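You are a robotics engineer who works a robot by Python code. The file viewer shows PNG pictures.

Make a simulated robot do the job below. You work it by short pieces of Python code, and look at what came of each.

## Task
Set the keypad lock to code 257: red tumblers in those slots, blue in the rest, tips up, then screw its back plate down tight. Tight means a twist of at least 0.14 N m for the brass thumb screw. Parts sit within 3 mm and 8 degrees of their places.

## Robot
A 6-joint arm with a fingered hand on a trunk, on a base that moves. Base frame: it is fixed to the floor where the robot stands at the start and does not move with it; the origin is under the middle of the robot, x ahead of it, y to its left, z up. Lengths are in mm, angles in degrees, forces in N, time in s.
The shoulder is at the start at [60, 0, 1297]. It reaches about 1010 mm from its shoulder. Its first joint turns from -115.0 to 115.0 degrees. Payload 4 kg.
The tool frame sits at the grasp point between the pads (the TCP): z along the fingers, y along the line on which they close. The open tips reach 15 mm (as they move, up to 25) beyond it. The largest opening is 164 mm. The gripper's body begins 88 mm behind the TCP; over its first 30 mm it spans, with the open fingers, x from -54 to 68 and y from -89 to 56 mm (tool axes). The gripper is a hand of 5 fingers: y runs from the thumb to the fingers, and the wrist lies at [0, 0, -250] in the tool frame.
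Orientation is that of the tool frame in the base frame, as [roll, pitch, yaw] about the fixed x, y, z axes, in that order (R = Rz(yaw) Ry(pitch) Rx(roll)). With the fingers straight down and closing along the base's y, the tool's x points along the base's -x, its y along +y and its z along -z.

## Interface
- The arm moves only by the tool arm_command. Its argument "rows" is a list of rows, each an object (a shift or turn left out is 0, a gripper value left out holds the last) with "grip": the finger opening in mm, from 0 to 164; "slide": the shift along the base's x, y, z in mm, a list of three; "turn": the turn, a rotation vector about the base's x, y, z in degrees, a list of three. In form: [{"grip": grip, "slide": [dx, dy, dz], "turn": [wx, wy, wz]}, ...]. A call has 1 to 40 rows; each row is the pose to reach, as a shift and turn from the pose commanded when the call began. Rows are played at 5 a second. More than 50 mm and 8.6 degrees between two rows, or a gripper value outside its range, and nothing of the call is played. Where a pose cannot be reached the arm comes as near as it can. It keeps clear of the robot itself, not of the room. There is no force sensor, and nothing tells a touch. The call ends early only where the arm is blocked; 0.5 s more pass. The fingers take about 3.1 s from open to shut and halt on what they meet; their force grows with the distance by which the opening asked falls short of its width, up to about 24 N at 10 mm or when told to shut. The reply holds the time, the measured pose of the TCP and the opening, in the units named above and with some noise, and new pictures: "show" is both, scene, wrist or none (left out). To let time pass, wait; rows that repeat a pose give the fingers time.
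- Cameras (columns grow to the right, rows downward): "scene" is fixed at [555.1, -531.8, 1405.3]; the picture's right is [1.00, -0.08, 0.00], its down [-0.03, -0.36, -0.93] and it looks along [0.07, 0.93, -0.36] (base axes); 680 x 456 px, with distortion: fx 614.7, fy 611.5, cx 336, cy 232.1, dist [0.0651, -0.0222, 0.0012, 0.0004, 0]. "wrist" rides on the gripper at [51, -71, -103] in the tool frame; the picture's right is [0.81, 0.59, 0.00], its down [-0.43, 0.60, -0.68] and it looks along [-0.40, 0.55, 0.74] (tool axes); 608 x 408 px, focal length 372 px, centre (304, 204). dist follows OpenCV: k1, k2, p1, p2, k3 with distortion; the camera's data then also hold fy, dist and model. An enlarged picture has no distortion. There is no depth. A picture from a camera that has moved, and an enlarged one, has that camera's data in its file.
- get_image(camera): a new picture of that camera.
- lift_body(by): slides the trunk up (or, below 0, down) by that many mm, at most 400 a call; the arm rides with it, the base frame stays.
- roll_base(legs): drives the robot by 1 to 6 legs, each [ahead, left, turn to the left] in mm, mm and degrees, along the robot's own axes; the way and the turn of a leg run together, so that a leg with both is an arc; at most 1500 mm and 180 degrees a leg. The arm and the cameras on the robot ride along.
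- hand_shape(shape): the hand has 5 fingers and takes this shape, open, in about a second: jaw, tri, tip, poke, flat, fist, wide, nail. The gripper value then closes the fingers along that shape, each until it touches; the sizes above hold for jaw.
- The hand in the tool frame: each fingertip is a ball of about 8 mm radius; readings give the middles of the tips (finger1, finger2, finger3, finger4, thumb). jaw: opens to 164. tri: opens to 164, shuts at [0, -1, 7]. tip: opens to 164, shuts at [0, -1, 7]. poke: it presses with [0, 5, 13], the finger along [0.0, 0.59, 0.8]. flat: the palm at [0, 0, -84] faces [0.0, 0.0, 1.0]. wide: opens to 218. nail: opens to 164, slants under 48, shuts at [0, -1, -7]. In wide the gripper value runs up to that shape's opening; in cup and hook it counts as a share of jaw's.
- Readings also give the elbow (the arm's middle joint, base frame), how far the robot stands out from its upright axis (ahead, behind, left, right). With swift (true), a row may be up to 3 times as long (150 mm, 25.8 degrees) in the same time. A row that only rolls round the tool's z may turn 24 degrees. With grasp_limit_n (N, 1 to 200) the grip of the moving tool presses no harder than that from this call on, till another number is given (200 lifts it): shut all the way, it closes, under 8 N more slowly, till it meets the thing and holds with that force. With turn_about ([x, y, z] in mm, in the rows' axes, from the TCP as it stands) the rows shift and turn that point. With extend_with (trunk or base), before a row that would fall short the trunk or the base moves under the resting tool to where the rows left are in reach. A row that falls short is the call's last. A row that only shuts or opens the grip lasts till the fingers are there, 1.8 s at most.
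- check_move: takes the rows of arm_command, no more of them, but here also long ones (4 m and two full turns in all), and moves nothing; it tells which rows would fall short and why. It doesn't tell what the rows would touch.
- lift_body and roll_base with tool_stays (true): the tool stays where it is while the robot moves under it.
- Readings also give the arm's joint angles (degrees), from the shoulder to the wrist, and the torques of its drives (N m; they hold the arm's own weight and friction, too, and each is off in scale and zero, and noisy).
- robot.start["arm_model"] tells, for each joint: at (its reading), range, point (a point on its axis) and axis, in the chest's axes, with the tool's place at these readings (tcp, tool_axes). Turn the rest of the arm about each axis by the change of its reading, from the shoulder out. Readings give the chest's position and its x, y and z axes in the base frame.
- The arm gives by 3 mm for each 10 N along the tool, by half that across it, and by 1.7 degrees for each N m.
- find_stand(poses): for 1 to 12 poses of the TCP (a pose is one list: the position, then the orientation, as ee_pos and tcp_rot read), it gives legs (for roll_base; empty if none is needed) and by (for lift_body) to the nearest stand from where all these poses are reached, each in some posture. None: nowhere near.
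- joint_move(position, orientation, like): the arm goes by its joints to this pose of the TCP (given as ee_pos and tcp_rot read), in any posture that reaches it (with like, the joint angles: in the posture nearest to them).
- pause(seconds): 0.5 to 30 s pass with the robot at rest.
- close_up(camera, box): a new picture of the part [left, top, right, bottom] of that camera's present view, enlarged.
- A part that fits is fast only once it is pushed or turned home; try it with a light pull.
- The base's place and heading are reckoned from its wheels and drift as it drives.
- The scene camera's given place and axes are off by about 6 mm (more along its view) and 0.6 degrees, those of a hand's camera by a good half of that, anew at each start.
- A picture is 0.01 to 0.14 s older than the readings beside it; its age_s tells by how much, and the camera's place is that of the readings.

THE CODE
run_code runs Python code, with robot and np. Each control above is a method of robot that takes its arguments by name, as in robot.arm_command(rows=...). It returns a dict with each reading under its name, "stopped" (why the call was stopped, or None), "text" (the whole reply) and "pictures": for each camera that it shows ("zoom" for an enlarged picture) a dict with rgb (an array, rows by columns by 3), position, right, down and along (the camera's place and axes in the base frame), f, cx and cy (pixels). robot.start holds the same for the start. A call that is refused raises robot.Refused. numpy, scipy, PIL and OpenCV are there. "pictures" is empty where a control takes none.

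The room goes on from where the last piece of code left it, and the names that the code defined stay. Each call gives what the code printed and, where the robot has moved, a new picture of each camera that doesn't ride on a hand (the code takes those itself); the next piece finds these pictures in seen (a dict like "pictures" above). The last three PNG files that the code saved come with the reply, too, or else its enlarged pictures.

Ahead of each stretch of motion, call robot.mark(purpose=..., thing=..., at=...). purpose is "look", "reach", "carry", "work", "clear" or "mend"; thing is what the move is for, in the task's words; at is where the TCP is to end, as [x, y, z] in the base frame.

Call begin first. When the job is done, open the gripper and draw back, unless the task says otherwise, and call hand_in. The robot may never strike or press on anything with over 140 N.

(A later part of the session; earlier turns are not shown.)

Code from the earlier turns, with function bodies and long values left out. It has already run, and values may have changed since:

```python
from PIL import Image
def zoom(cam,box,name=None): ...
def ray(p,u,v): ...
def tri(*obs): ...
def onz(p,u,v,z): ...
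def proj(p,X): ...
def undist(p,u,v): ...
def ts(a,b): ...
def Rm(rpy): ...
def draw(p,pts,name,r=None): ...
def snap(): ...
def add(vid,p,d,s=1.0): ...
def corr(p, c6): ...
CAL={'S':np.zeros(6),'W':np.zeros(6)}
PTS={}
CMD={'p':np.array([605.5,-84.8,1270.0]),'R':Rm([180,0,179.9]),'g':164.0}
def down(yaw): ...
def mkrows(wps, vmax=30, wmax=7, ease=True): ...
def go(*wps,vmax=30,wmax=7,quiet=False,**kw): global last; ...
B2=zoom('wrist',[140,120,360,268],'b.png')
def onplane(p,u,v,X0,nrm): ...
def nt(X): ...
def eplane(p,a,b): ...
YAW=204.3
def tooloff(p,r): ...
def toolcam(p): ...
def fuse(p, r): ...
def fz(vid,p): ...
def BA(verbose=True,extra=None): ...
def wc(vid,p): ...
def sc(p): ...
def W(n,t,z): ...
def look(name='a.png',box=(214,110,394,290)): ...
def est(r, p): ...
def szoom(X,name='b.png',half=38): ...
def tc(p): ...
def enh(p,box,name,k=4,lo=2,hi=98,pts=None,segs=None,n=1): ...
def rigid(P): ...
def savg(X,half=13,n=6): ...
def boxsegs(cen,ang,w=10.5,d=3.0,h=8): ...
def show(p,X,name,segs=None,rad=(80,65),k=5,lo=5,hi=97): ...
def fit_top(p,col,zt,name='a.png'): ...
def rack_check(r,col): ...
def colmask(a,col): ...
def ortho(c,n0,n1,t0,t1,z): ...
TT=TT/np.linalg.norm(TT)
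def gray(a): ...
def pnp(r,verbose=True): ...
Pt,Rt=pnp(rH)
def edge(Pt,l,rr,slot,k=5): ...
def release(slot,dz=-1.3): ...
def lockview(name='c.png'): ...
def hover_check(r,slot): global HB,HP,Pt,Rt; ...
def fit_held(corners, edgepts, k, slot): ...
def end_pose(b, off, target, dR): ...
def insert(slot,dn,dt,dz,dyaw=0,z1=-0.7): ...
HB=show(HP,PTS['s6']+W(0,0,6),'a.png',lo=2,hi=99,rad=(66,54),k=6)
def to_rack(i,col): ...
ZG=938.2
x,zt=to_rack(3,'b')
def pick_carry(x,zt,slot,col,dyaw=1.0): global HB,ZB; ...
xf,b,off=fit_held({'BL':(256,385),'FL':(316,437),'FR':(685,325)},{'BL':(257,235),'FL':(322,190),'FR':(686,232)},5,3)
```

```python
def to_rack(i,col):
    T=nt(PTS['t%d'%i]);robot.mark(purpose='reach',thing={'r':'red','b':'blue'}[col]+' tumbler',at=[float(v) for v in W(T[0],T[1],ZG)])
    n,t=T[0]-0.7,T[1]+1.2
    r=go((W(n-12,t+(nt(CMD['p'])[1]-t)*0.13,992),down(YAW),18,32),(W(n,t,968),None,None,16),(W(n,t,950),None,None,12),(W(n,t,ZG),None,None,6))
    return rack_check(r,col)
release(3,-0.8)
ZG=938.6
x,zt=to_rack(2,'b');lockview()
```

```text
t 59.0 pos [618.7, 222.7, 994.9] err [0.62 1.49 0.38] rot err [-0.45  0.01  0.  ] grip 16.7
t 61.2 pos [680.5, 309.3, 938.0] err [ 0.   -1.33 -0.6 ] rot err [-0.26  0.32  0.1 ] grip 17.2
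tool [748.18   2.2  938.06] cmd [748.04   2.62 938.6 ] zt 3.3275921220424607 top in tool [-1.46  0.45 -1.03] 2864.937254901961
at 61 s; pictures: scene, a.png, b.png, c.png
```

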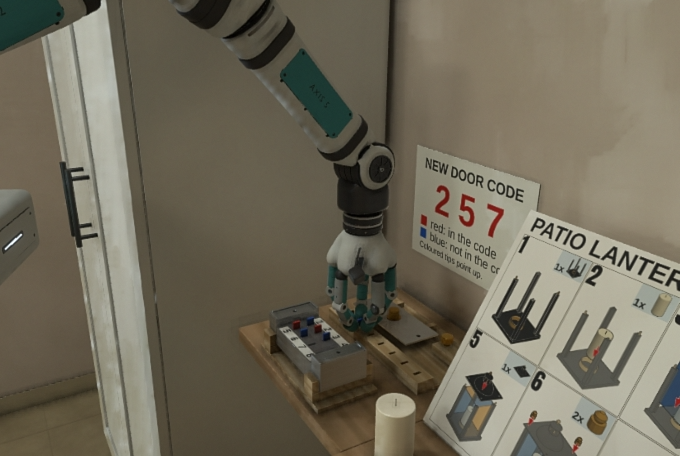

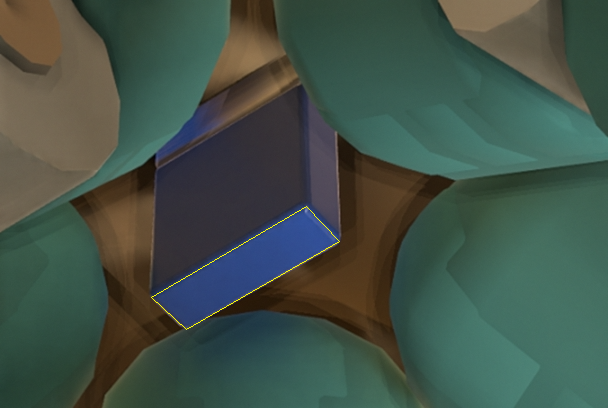

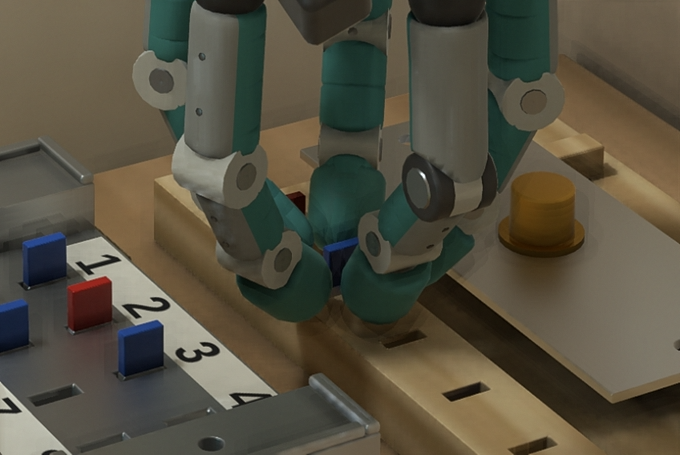

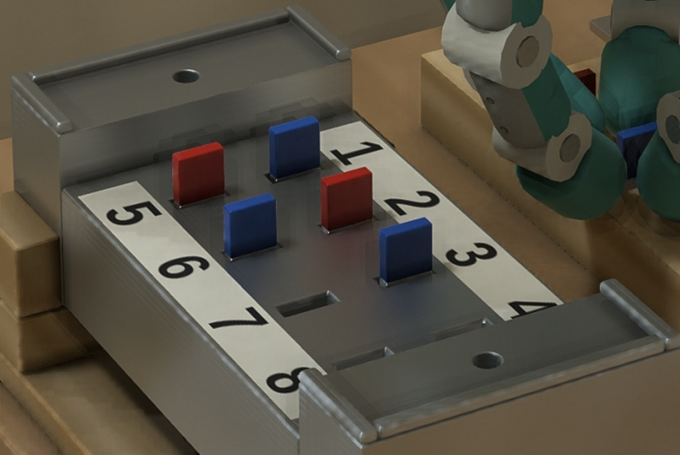

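```python
zb=pick_carry(x,zt,4,'b')
```

```text
t 62.4 pos [681.8, 311.9, 937.4] err [ 0.77 -0.12 -0.9 ] rot err [-0.16  0.36  0.1 ] grip 0.0
t 65.1 pos [630.2, 200.7, 983.8] err [-0.04  1.68  1.39] rot err [-0.09  0.18  0.  ] grip 0.9
digits 88 cost 0.0 tool [656.46 -77.56 983.  ] reading [656.41 -77.78 982.89] cmd [656.26 -78.36 982.41]
tool-slot [-0.3   1.5  31.62] ZB 28.02759212204246 [[10.7, -2.0, 8.3], [6.2, 4.9, 7.1], [-6.0, 5.3, 7.4], [-9.6, -3.1, 8.9], [0.1, -9.2, 6.9]]
at 65 s; pictures: scene, a.png, b.png, c.png
```

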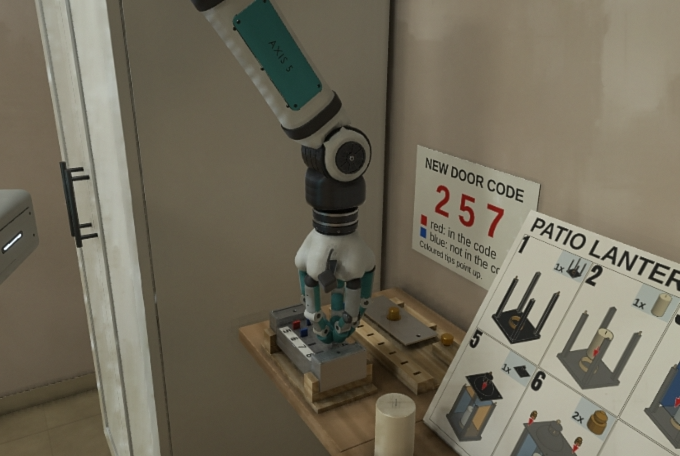

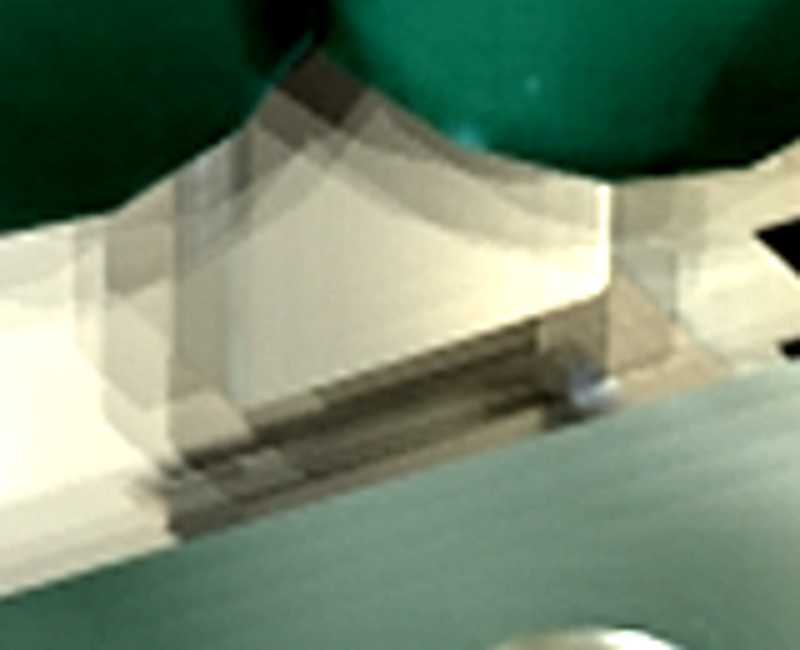

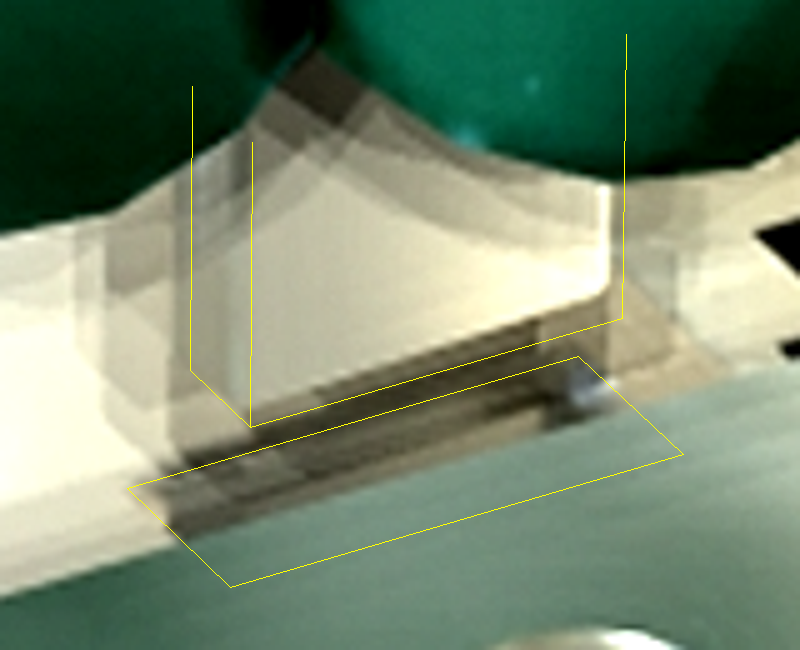

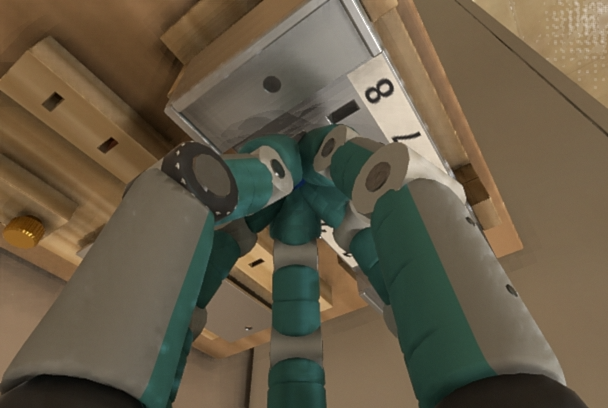

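```python
xf,b,off=fit_held({'BL':(170,358),'FL':(235,415),'FR':(611,291)},{'BL':(174,190),'FL':(245,135),'FR':(612,188)},5,4)
if abs(off[0])<2.5 and abs(off[1])<2 and abs(xf[3])<4:
    insert(4,-off[0],-off[1]+0.1,-(off[2]+2.8),dyaw=-0.7*xf[5])
```

```text
fit [ 0.24 -1.1  21.67  3.77 -1.78  0.01] +- [0.31 0.5  0.57 1.91 0.91 0.85] cost 12.0
end from tool [  0.91   0.33 -28.62] end from slot [0.62 1.83 3.01] +- [0.45 0.79 0.53]
t 66.3 pos [629.1, 198.2, 976.0] err [-1.29  1.01 -0.6 ] rot err [-0.09  0.18  0.01] grip 0.9
digits 88 cost 0.4 tool [655.55 -79.43 975.77] reading [655.06 -78.89 976.  ] cmd [655.64 -80.09 976.6 ]
tool-slot [-1.21 -0.37 24.39]
[[10.7, -2.0, 8.3], [6.2, 4.9, 7.1], [-6.0, 5.3, 7.4], [-9.6, -3.1, 8.9], [0.1, -9.2, 6.9]]
at 66 s; pictures: scene, a.png, b.png, c.png
```

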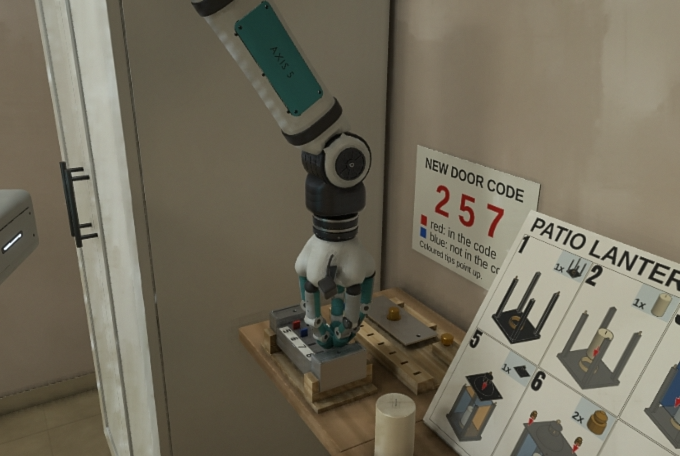

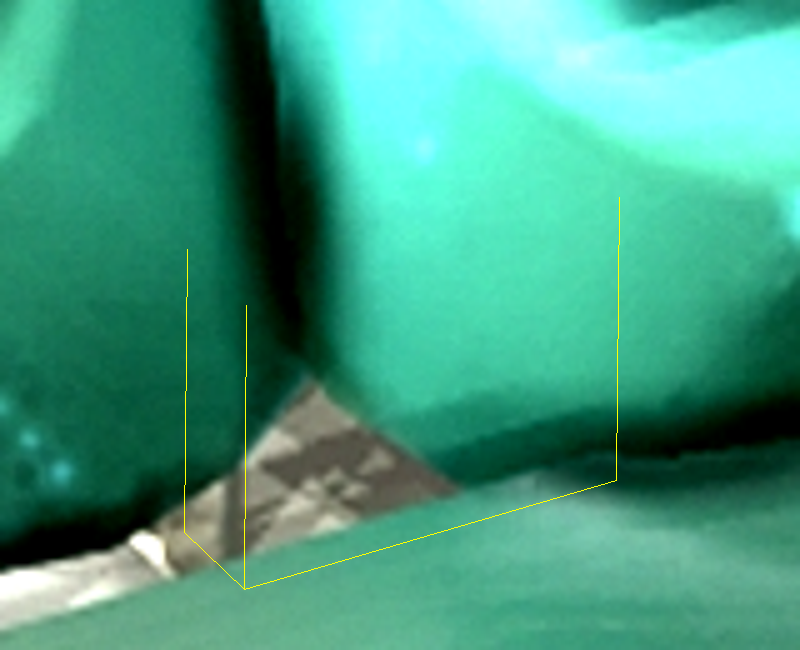

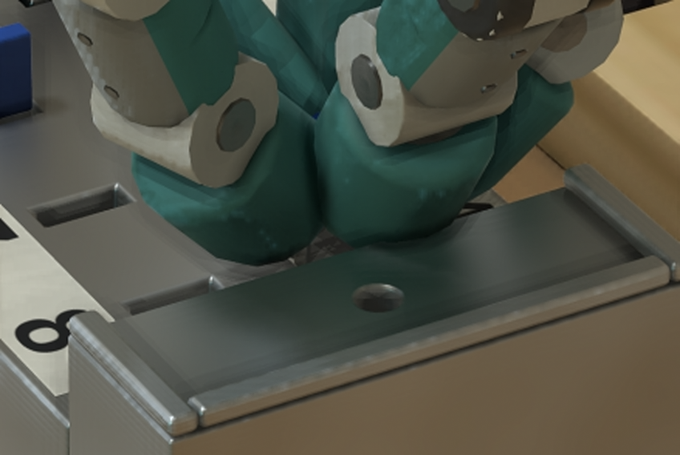

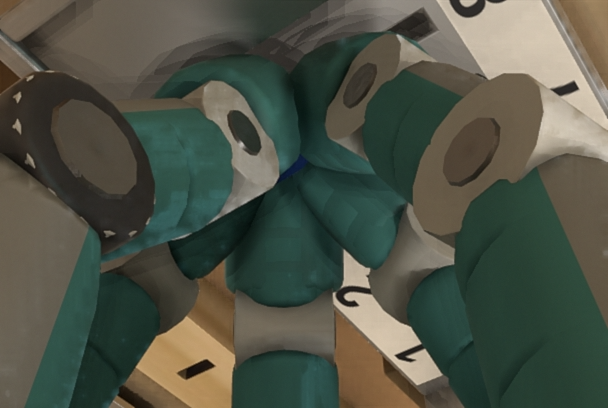

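```python
def release_end(slot):
    p0=CMD['p'].copy()
    robot.mark(purpose='clear',thing='tumbler in slot %d'%slot,at=[float(v) for v in p0+W(0,2,18)])
    go((None,None,7),(p0+W(0,2,1.0),None,14),(p0+W(0,2,2.0),None,14),(p0+W(0,2,18),None,17,9))
release_end(4)
x,zt=to_rack(1,'r');lockview()
```

```text
t 68.3 pos [629.1, 200.6, 993.6] err [-0.47  1.58 -1.  ] rot err [-0.09  0.18  0.01] grip 16.4
t 70.7 pos [668.5, 335.8, 938.4] err [ 0.28 -1.67 -0.2 ] rot err [-0.22  0.01  0.1 ] grip 18.5
tool [747.37  30.5  938.6 ] cmd [747.91  32.13 938.6 ] zt 3.6010871990088162 top in tool [-2.09  0.65 -2.21] 3753.772549019608
at 71 s; pictures: scene, a.png, b.png, c.png
```

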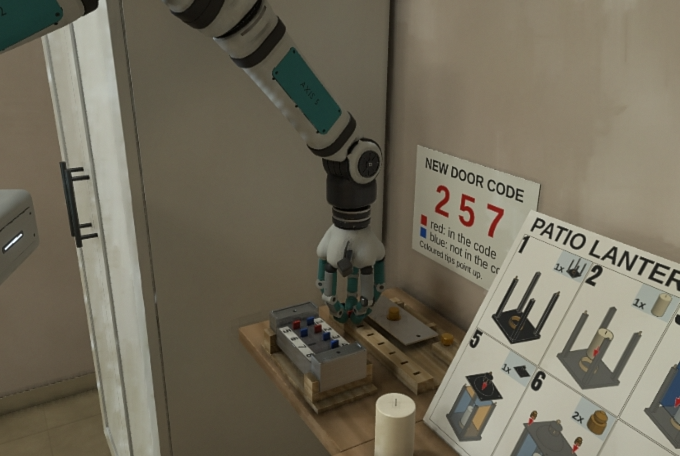

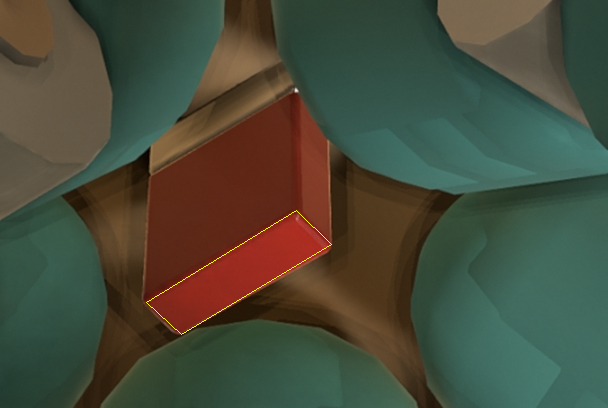

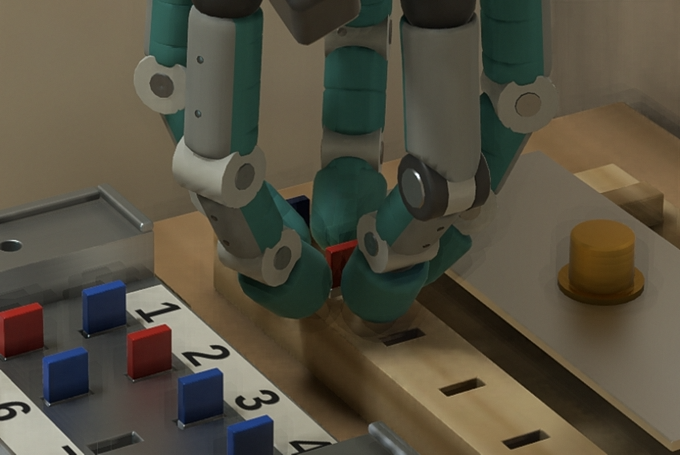

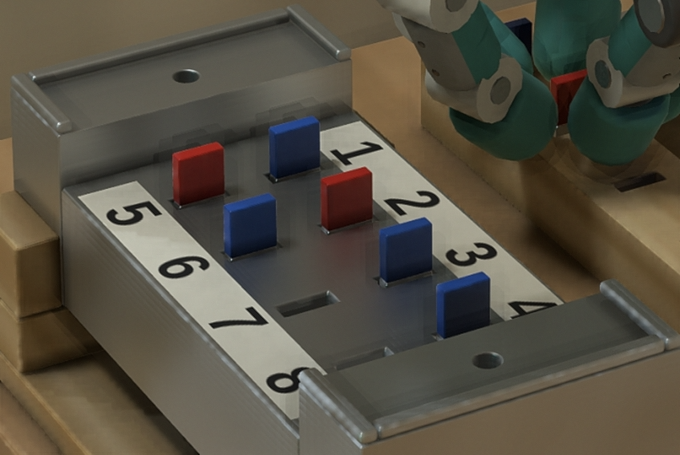

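```python
zb=pick_carry(x,zt,7,'r')
```

```text
t 72.2 pos [668.2, 339.3, 938.8] err [-1.04 -0.    0.5 ] rot err [-0.18 -0.08  0.1 ] grip 0.6
t 75.1 pos [599.0, 212.1, 983.6] err [ 0.03 -0.13  0.93] rot err [-0.13  0.05  0.  ] grip 1.0
digits 8 cost 0.3 tool [632.9  -55.02 983.38] reading [632.85 -54.44 983.54] cmd [633.21 -53.45 982.67]
tool-slot [-0.81 -0.87 32.01] ZB 28.301087199008816 [[11.9, -1.5, 7.8], [6.1, 7.1, 6.8], [-5.1, 7.3, 7.2], [-9.6, -1.6, 6.8], [-0.6, -7.8, 7.0]]
at 75 s; pictures: scene, a.png, b.png, c.png
```

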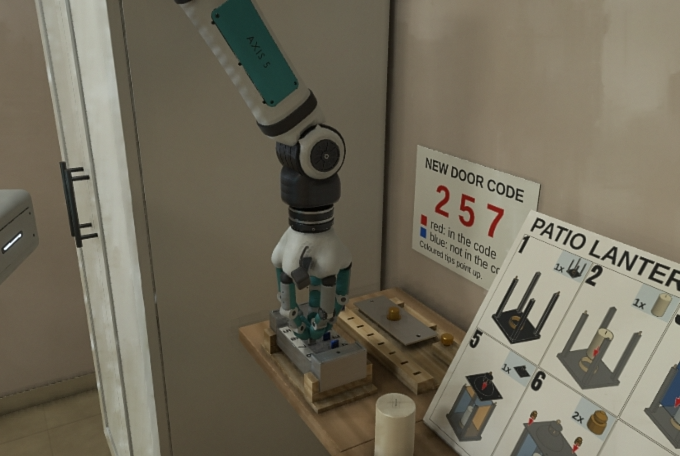

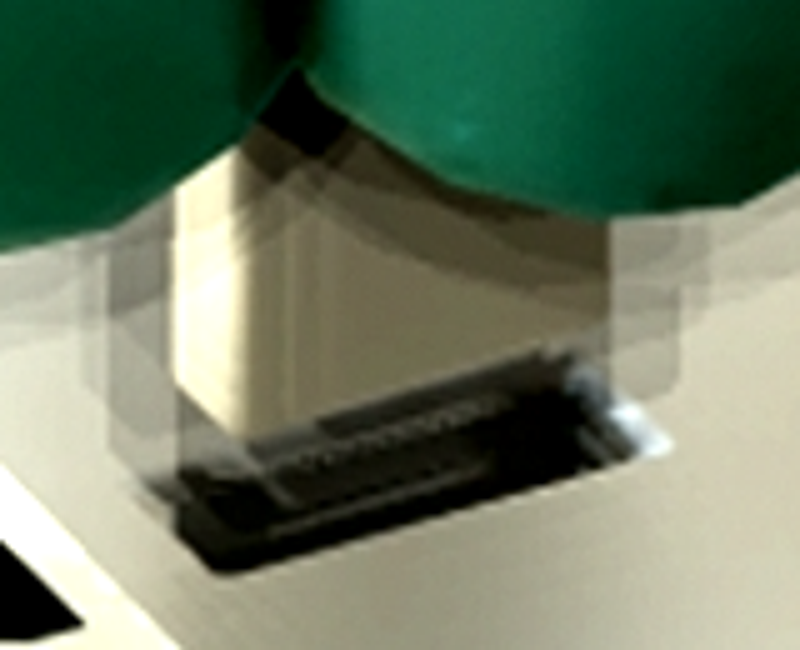

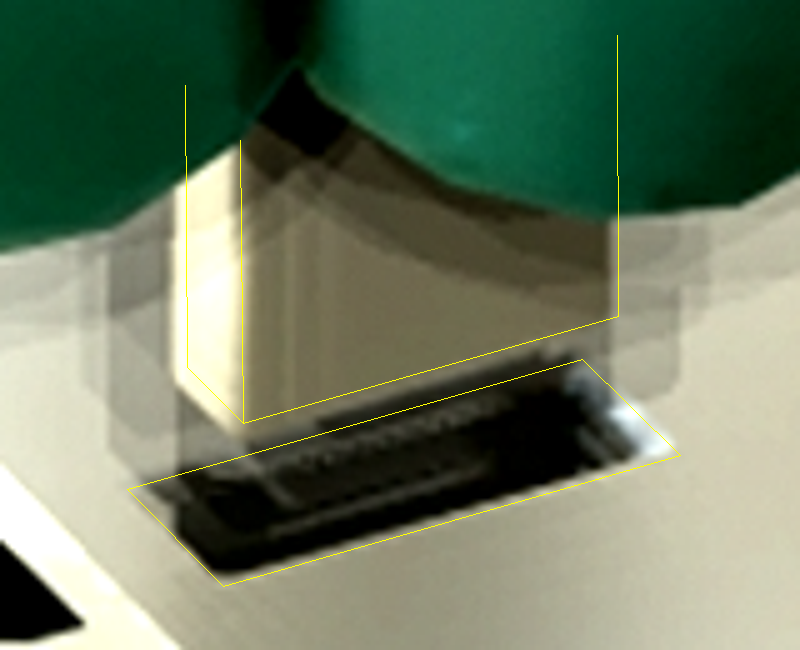

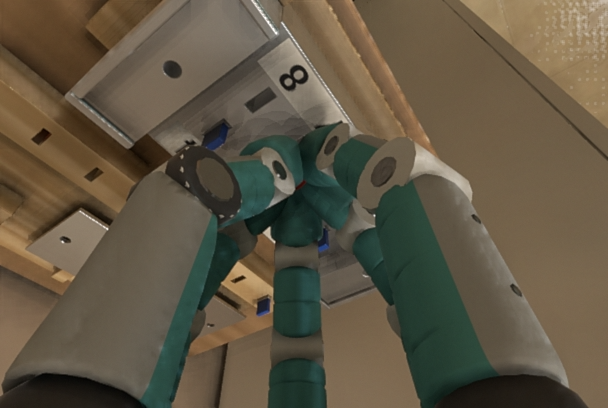

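```python
xf,b,off=fit_held({'BL':(174,385),'FL':(240,447),'FR':(611,328)},{'BL':(173,195),'FL':(237,160),'FR':(610,222)},5,7)
if abs(off[0])<2.5 and abs(off[1])<2 and abs(xf[3])<5:
    insert(7,-off[0],-off[1]+0.3,-(off[2]+2.8),dyaw=-0.7*xf[5])
```

```text
fit [-0.17 -0.67 21.47  3.24 -1.47  0.34] +- [0.29 0.51 0.57 2.01 0.9  0.89] cost 9.04
end from tool [  0.38   0.54 -28.43] end from slot [-0.43 -0.33  3.58] +- [0.42 0.82 0.53]
t 76.2 pos [599.8, 213.3, 978.6] err [0.69 0.32 2.31] rot err [-0.09 -0.04  0.13] grip 1.1
digits 8 cost 0.1 tool [634.2  -53.48 978.51] reading [634.39 -53.26 978.63] cmd [633.64 -52.82 976.29]
tool-slot [ 0.49  0.67 27.13]
[[11.9, -1.5, 7.8], [5.7, 5.9, 6.8], [-5.1, 7.3, 7.2], [-9.6, -1.6, 6.8], [-0.6, -7.8, 7.0]]
at 76 s; pictures: scene, a.png, b.png, c.png
```

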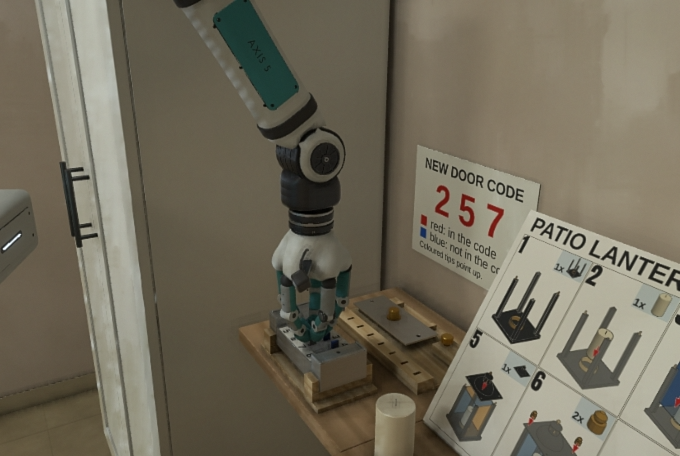

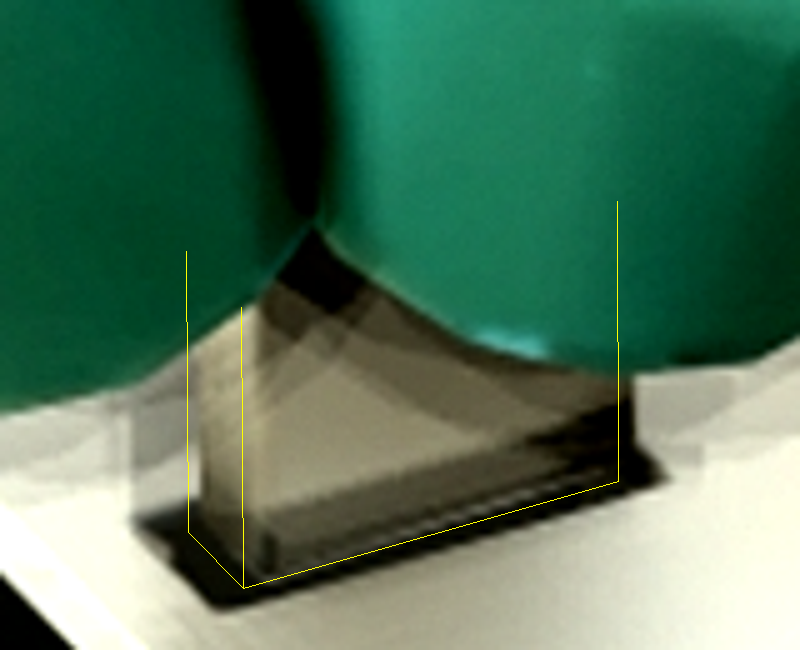

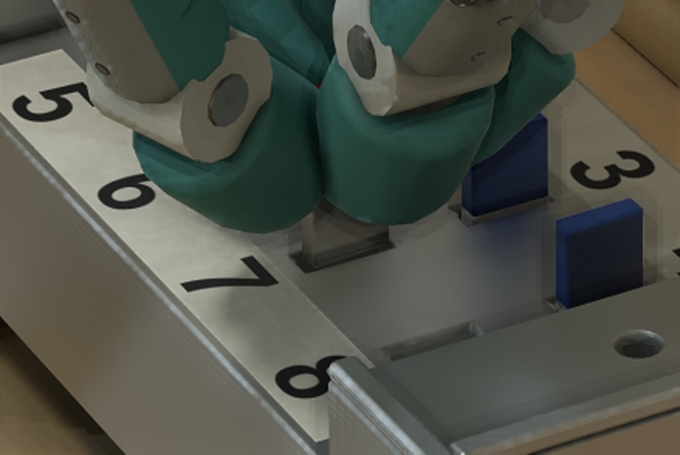

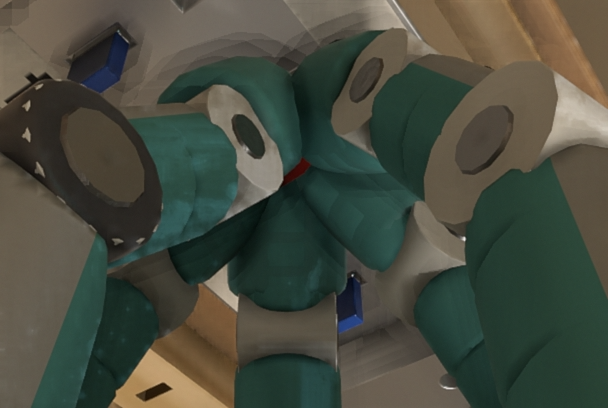

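```python
robot.mark(purpose='mend',thing='red tumbler to slot 7',at=[float(v) for v in CMD['p']+W(-1,-1,0)])
insert(7,-1.0,-1.1,-0.3,z1=2.0)
```

```text
t 77.1 pos [599.7, 213.1, 975.0] err [ 1.05  1.54 -0.99] rot err [-0.13  0.05  0.14] grip 1.1
digits 8 cost 0.6 tool [633.73 -54.22 974.88] reading [633.7  -53.27 975.12] cmd [632.64 -53.92 975.99]
tool-slot [ 0.02 -0.07 23.51]
[[12.4, -3.1, 8.0], [5.7, 5.9, 6.8], [-5.1, 7.3, 7.2], [-9.6, -1.6, 6.8], [-0.6, -7.8, 7.0]]
at 77 s; pictures: scene, a.png, b.png, c.png
```

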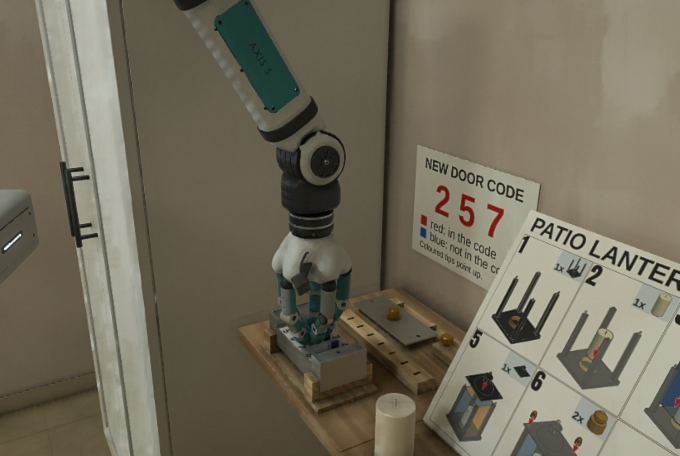

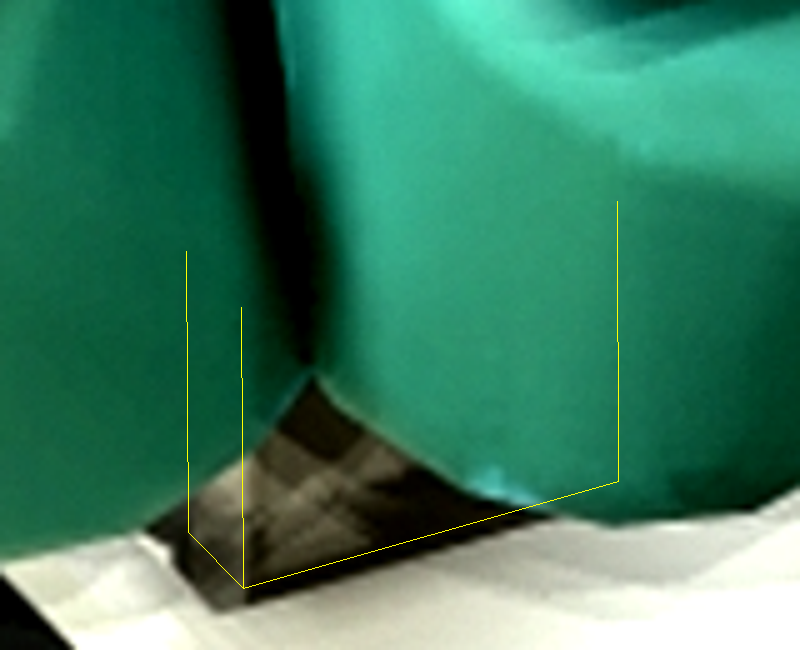

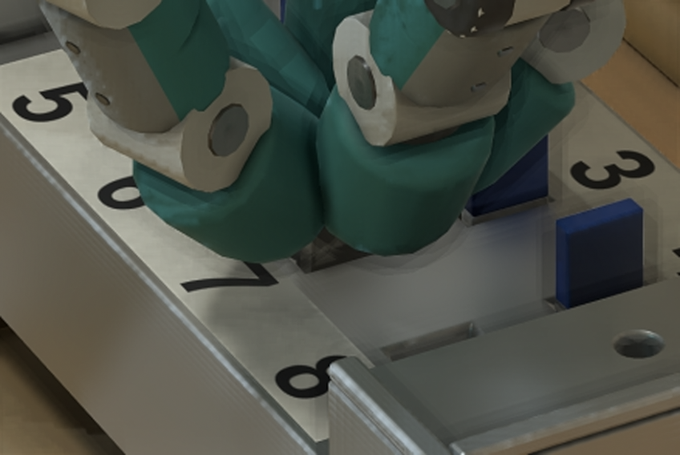

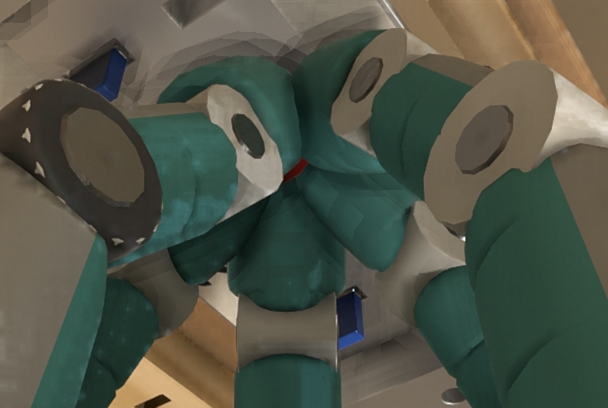

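```python
def to_rack(i,col):
    T=nt(PTS['t%d'%i]);robot.mark(purpose='reach',thing={'r':'red','b':'blue'}[col]+' tumbler',at=[float(v) for v in W(T[0],T[1],ZG)])
    n,t=T[0]+0.3,T[1]+1.7
    r=go((W(n-12,t+(nt(CMD['p'])[1]-t)*0.13,992),down(YAW),18,32),(W(n,t,968),None,None,16),(W(n,t,950),None,None,12),(W(n,t,ZG),None,None,6))
    return rack_check(r,col)
release(7,0.8)
x,zt=to_rack(0,'b');lockview()
```

```text
t 79.1 pos [598.1, 211.9, 995.4] err [-0.55  0.34  1.41] rot err [-0.09 -0.04  0.23] grip 17.0
t 81.6 pos [656.9, 366.7, 938.6] err [0.24 1.39 0.  ] rot err [0.06 0.36 0.1 ] grip 18.1
tool [749.23  63.17 938.67] cmd [748.85  62.27 938.6 ] zt 3.6353188875079923 top in tool [-0.4  -0.8  -0.85] 275.1058823529412
at 82 s; pictures: scene, a.png, b.png, c.png
```

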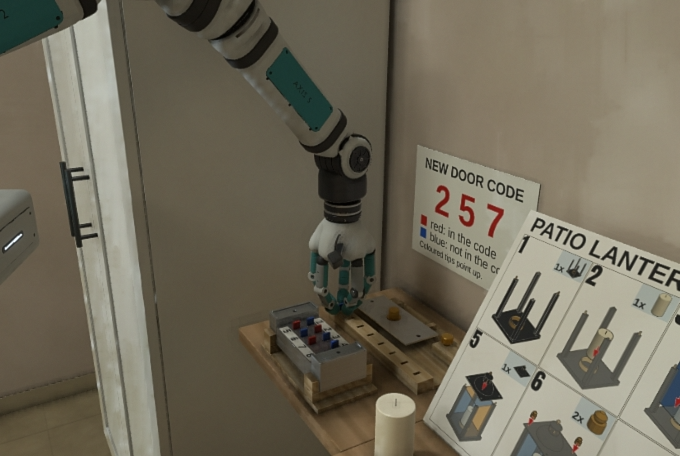

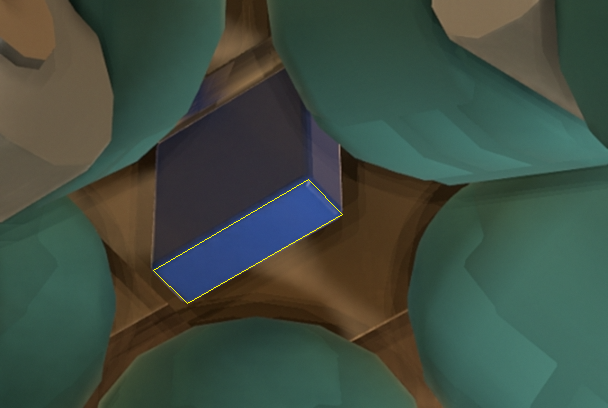

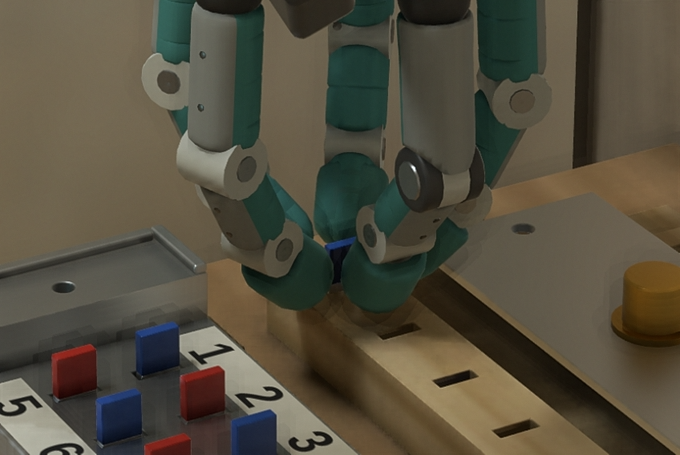

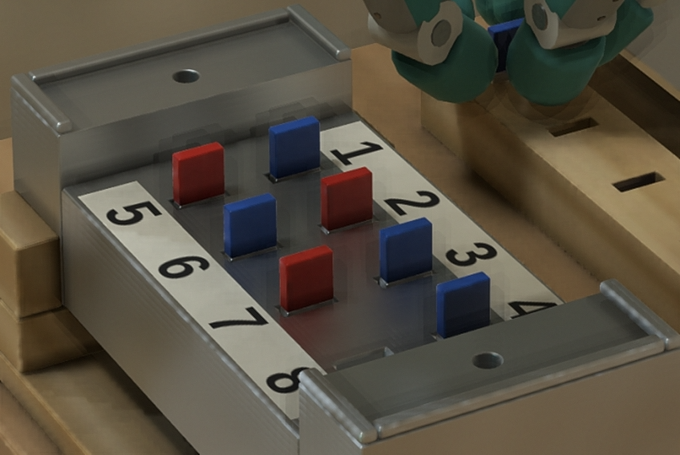

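```python
zb=pick_carry(x,zt,8,'b')
rH=last
Q=zoom('wrist',[150,20,330,140],'c.png');print(proj(corr(fuse(Q,rH),CAL['W']),PTS['hn']))
```

```text
t 82.9 pos [656.8, 366.5, 938.5] err [ 0.14  1.19 -0.1 ] rot err [0.06 0.36 0.1 ] grip 1.6
t 86.2 pos [608.7, 190.7, 983.5] err [-0.6   1.19  0.78] rot err [-0.44  0.23  0.  ] grip 2.3
digits  cost 0.0 tool [633.6  -77.61 983.28] reading [633.6  -77.61 983.28] cmd [633.25 -78.4  982.72]
tool-slot [-0.15  1.49 31.9 ] ZB 28.33531888750799 [[10.6, -3.3, 6.7], [6.0, 6.4, 6.2], [-5.8, 5.9, 6.8], [-10.3, -2.9, 6.6], [-0.5, -9.0, 5.9]]
[242.44 337.99]
at 86 s; pictures: scene, a.png, b.png, c.png
```

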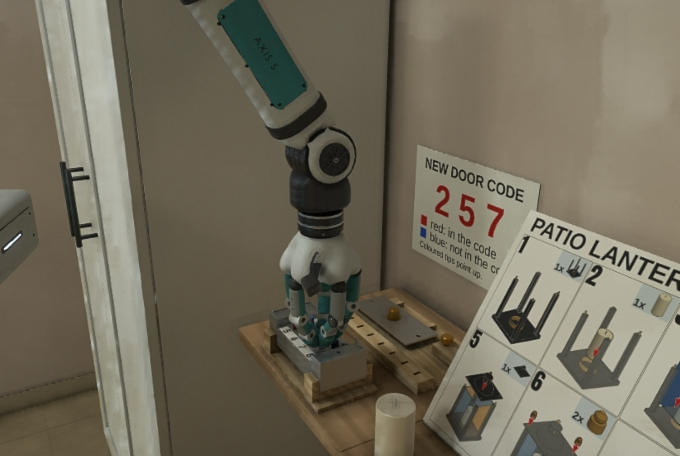

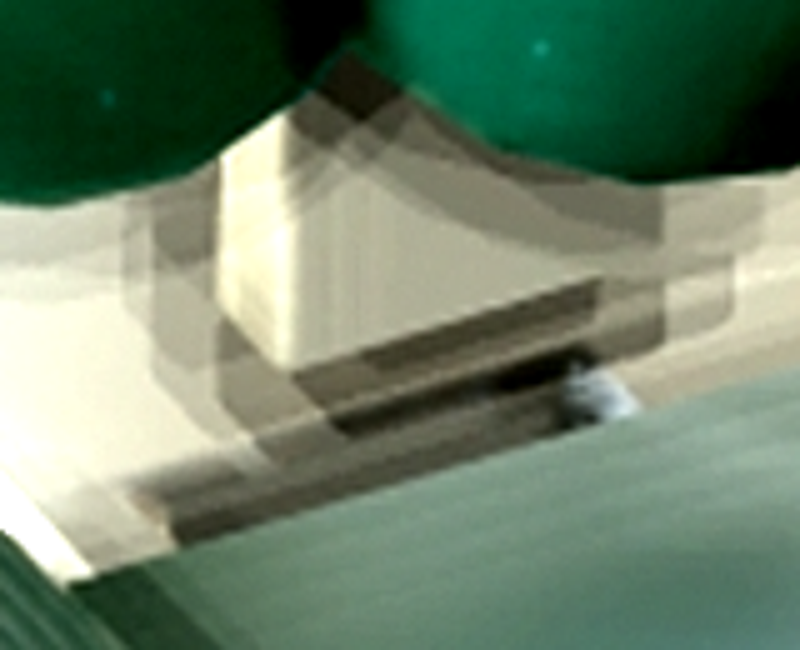

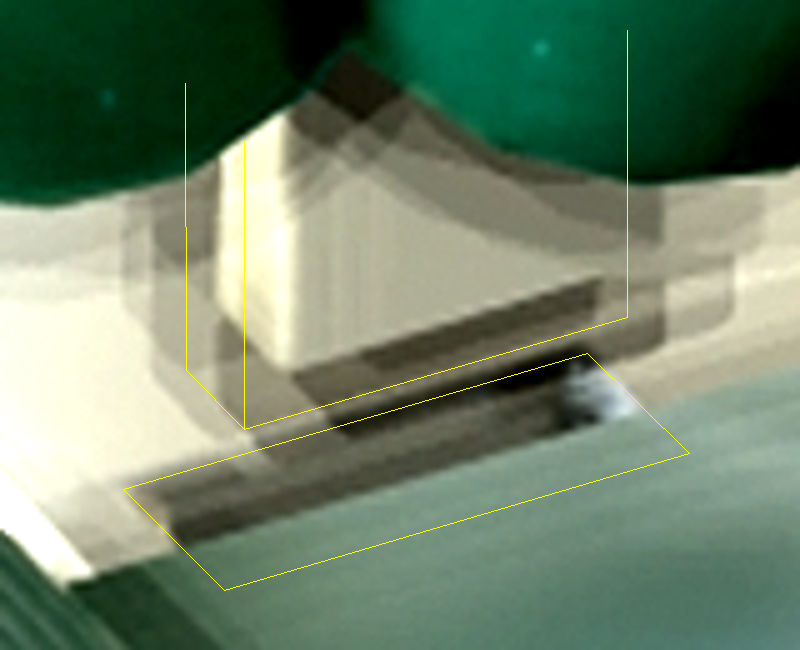

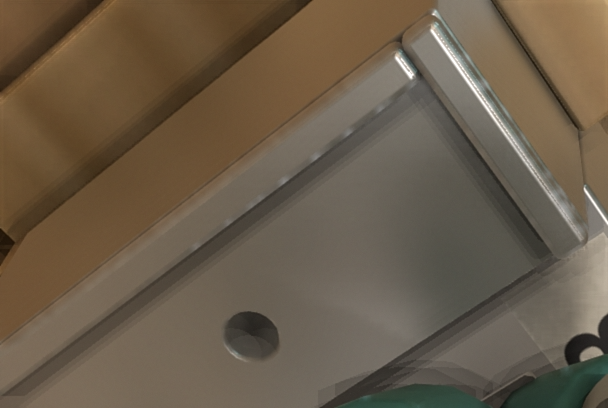

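```python
Pt=Pt+W(0.83,-0.6,0)
xf,b,off=fit_held({'BL':(217,309),'FL':(287,372),'FR':(664,260)},{'BL':(219,165),'FL':(289,120),'FR':(663,190)},5,8)
if abs(off[0])<2.8 and abs(off[1])<2.5 and abs(xf[3])<5:
    insert(8,-off[0]+0.2,-off[1]+0.4,-(off[2]+2.8),dyaw=-0.7*xf[5])
```

```text
fit [ 0.73 -0.88 20.67  2.73 -0.29 -0.03] +- [0.3  0.51 0.55 2.   0.9  0.86] cost 9.17
end from tool [  0.81   0.09 -27.65] end from slot [1.48 0.98 4.25] +- [0.42 0.78 0.52]
t 87.6 pos [608.3, 187.8, 976.5] err [-0.07 -0.65  0.84] rot err [-0.44  0.23 -0.02] grip 3.2
digits  cost 0.0 tool [631.42 -79.55 976.  ] reading [631.42 -79.55 976.  ] cmd [631.97 -78.98 975.66]
tool-slot [-2.33 -0.45 24.62]
[[10.6, -3.3, 6.7], [6.0, 6.4, 6.2], [-5.8, 5.9, 6.8], [-10.3, -2.9, 6.6], [-0.5, -9.0, 5.9]]
at 88 s; pictures: scene, a.png, b.png, c.png
```

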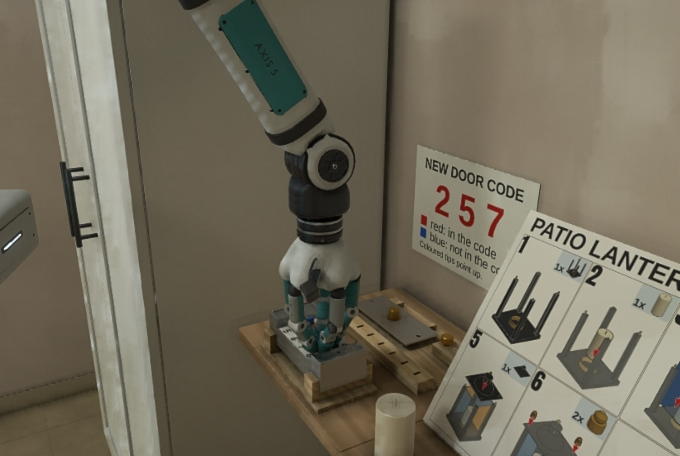

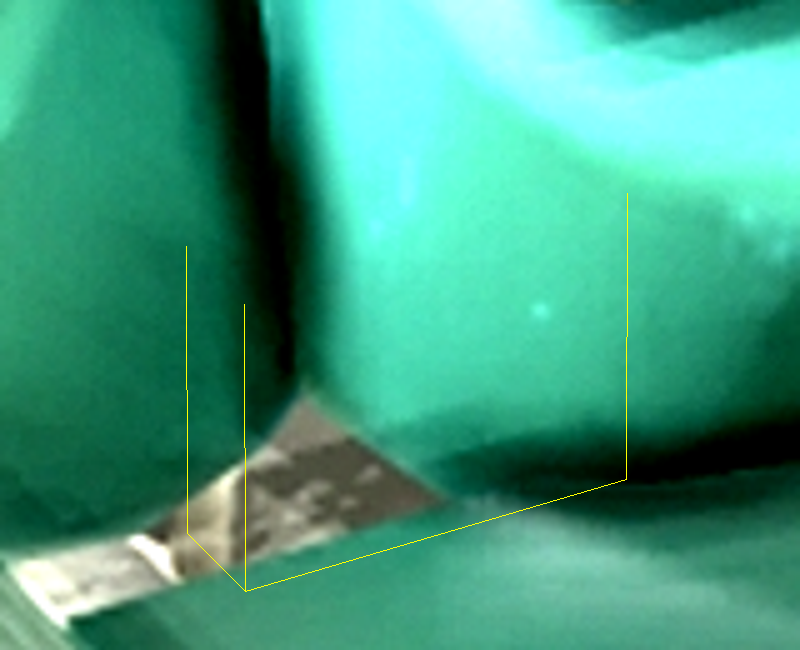

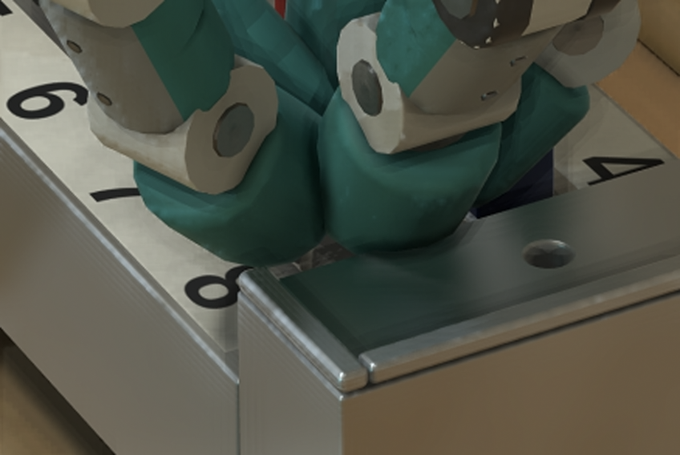

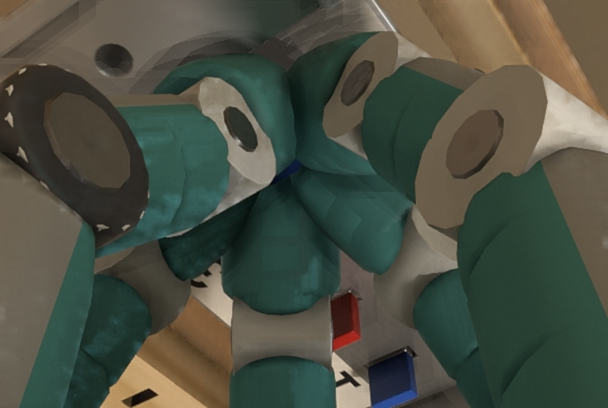

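```python
release_end(8)
lockview('a.png')
K1=savg(PTS['knob']+W(3,3,-8),half=19,n=3);Image.fromarray(K1['rgb'].astype(np.uint8)).save('b.png')
K2=zoom('scene',[350,290,455,360],'c.png')
```

```text
t 89.1 pos [607.8, 191.3, 993.8] err [0.26 1.03 0.14] rot err [-0.44  0.23 -0.02] grip 17.0
at 89 s; pictures: scene, a.png, b.png, c.png
```

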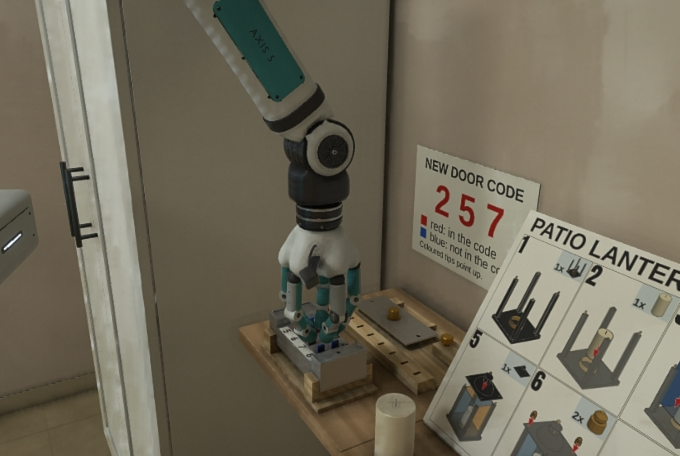

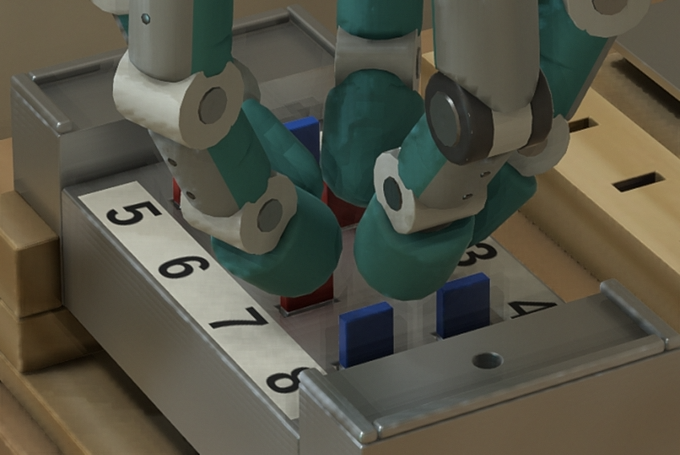

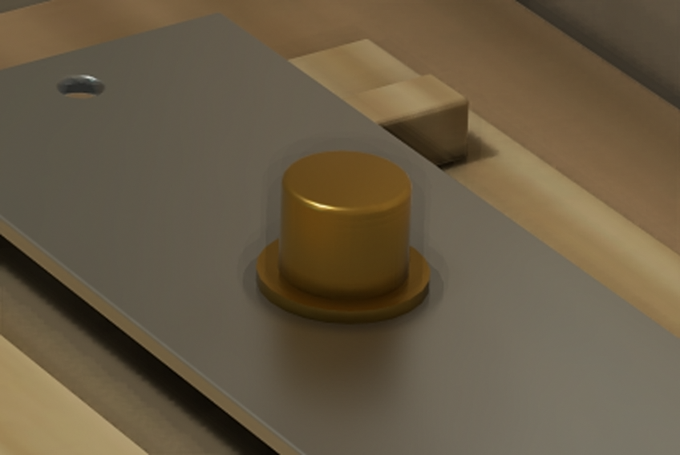

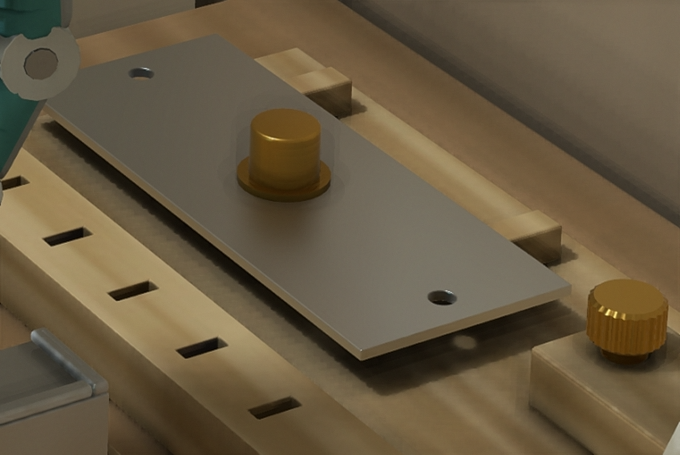

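```python
c=sc(K2);zp=919.9
for n,uv in [('pf',(141,73.5)),('pn',(442.5,297.5)),('c near-left',(361,350)),('c near-right',(570,286)),('c far-right',(216,34))]: print(n,nt(onz(c,*uv,zp)))
c=sc(K1)
Xf=onz(c,343,277,zp+2);print('flange',nt(Xf))
print('top',nt(onplane(c,346.5,180.5,Xf,np.array([0.25,0.97,0]))), 'dia',130/c['f']*((Xf-c['position'])@c['along']))
c=wc('w2',B2)
for n,uv in [('pn',(221.5,225.5)),('c near-left',(259,167)),('c near-right',(153,243))]: print('w2',n,nt(onz(c,*uv,zp)))
c=sc(K2)
print('thick',nt(onplane(c,361,360,onz(c,361,350,zp),TT)))
L1=zoom('scene',[265,298,325,338],'a.png');L2=zoom('scene',[312,336,372,376],'b.png')
c=corr(fuse(Q,rH),CAL['W']);d=PTS['hn']-onz(c,251,337,964.04)
for uv in [(415,82),(545,258),(100,330)]: print('lip foot',nt(onz(c,*uv,964.04)+d)-nt(PTS['hn']))
print('hole dia',np.linalg.norm(onz(c,223,337,964)-onz(c,279,337,964)))
```

```text
pf [812.85  67.82 919.9 ]
pn [813.15 -64.85 919.9 ]
c near-left [782.01 -75.01 919.9 ]
c near-right [843.36 -75.26 919.9 ]
c far-right [843.37  77.71 919.9 ]
flange [811.54  -0.41 921.9 ]
top [811.42  -0.31 936.71] dia 17.779346101473056
w2 pn [813.4  -64.72 919.9 ]
w2 c near-left [781.12 -74.94 919.9 ]
w2 c near-right [840.57 -75.89 919.9 ]
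thick [782.17 -75.01 917.17]
lip foot [-30.6 -10.8   0. ]
lip foot [-30.68  10.54   0.  ]
lip foot [12.49 -9.8   0.  ]
hole dia 5.955192051197906
at 89 s; pictures: a.png, b.png
```

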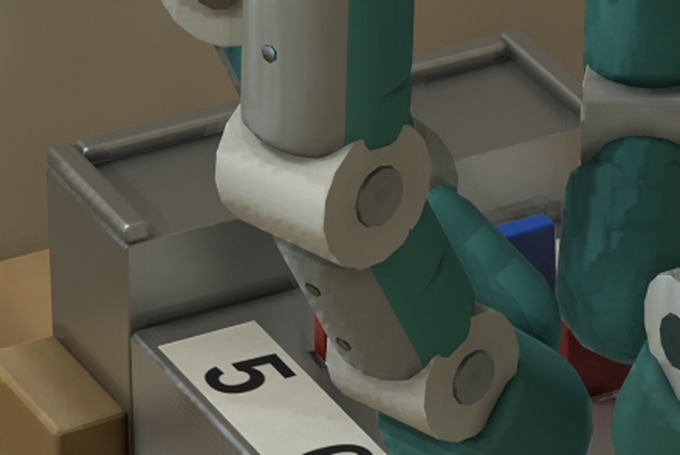

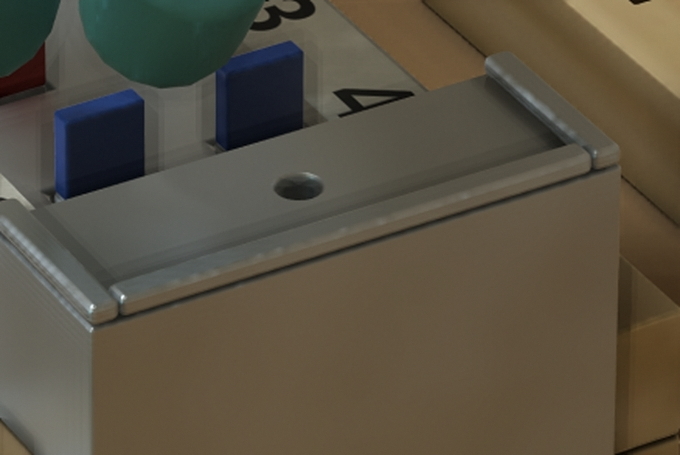

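```python
KN=W(813.0,1.8,935.5)
robot.mark(purpose='reach',thing='back plate',at=[float(v) for v in W(813,2.3,937)])
r=go((W(795,-6,992),down(YAW),32,32),(W(813,2.3,968),None,None,16),(W(813,2.3,950),None,None,12),(W(813,2.3,937),None,None,7))
rH=r
P0=snap()['pictures']['wrist'];Image.fromarray(P0['rgb']).save('c.png')
P1=zoom('wrist',[229,130,379,230],'a.png');P2=szoom(CMD['p'],'b.png',half=45)
print(nt(est(r,P1)[0]),r['fingertips'],proj(tc(P1),[0,0,1.5]),proj(corr(fuse(P0,r),CAL['W']),PTS['pn']))
```

```text
t 91.9 pos [742.6, 338.5, 935.7] err [ 2.78  1.39 -1.3 ] rot err [-0.45  0.02  0.  ] grip 32.3
[815.06   2.16 935.98] [[23.1, -8.2, 5.9], [14.0, 18.4, 6.5], [-13.7, 18.9, 5.9], [-23.3, -8.4, 7.9], [-1.3, -23.4, 7.1]] [278.45 246.45] [164.6   12.52]
at 92 s; pictures: scene, c.png, a.png, b.png
```

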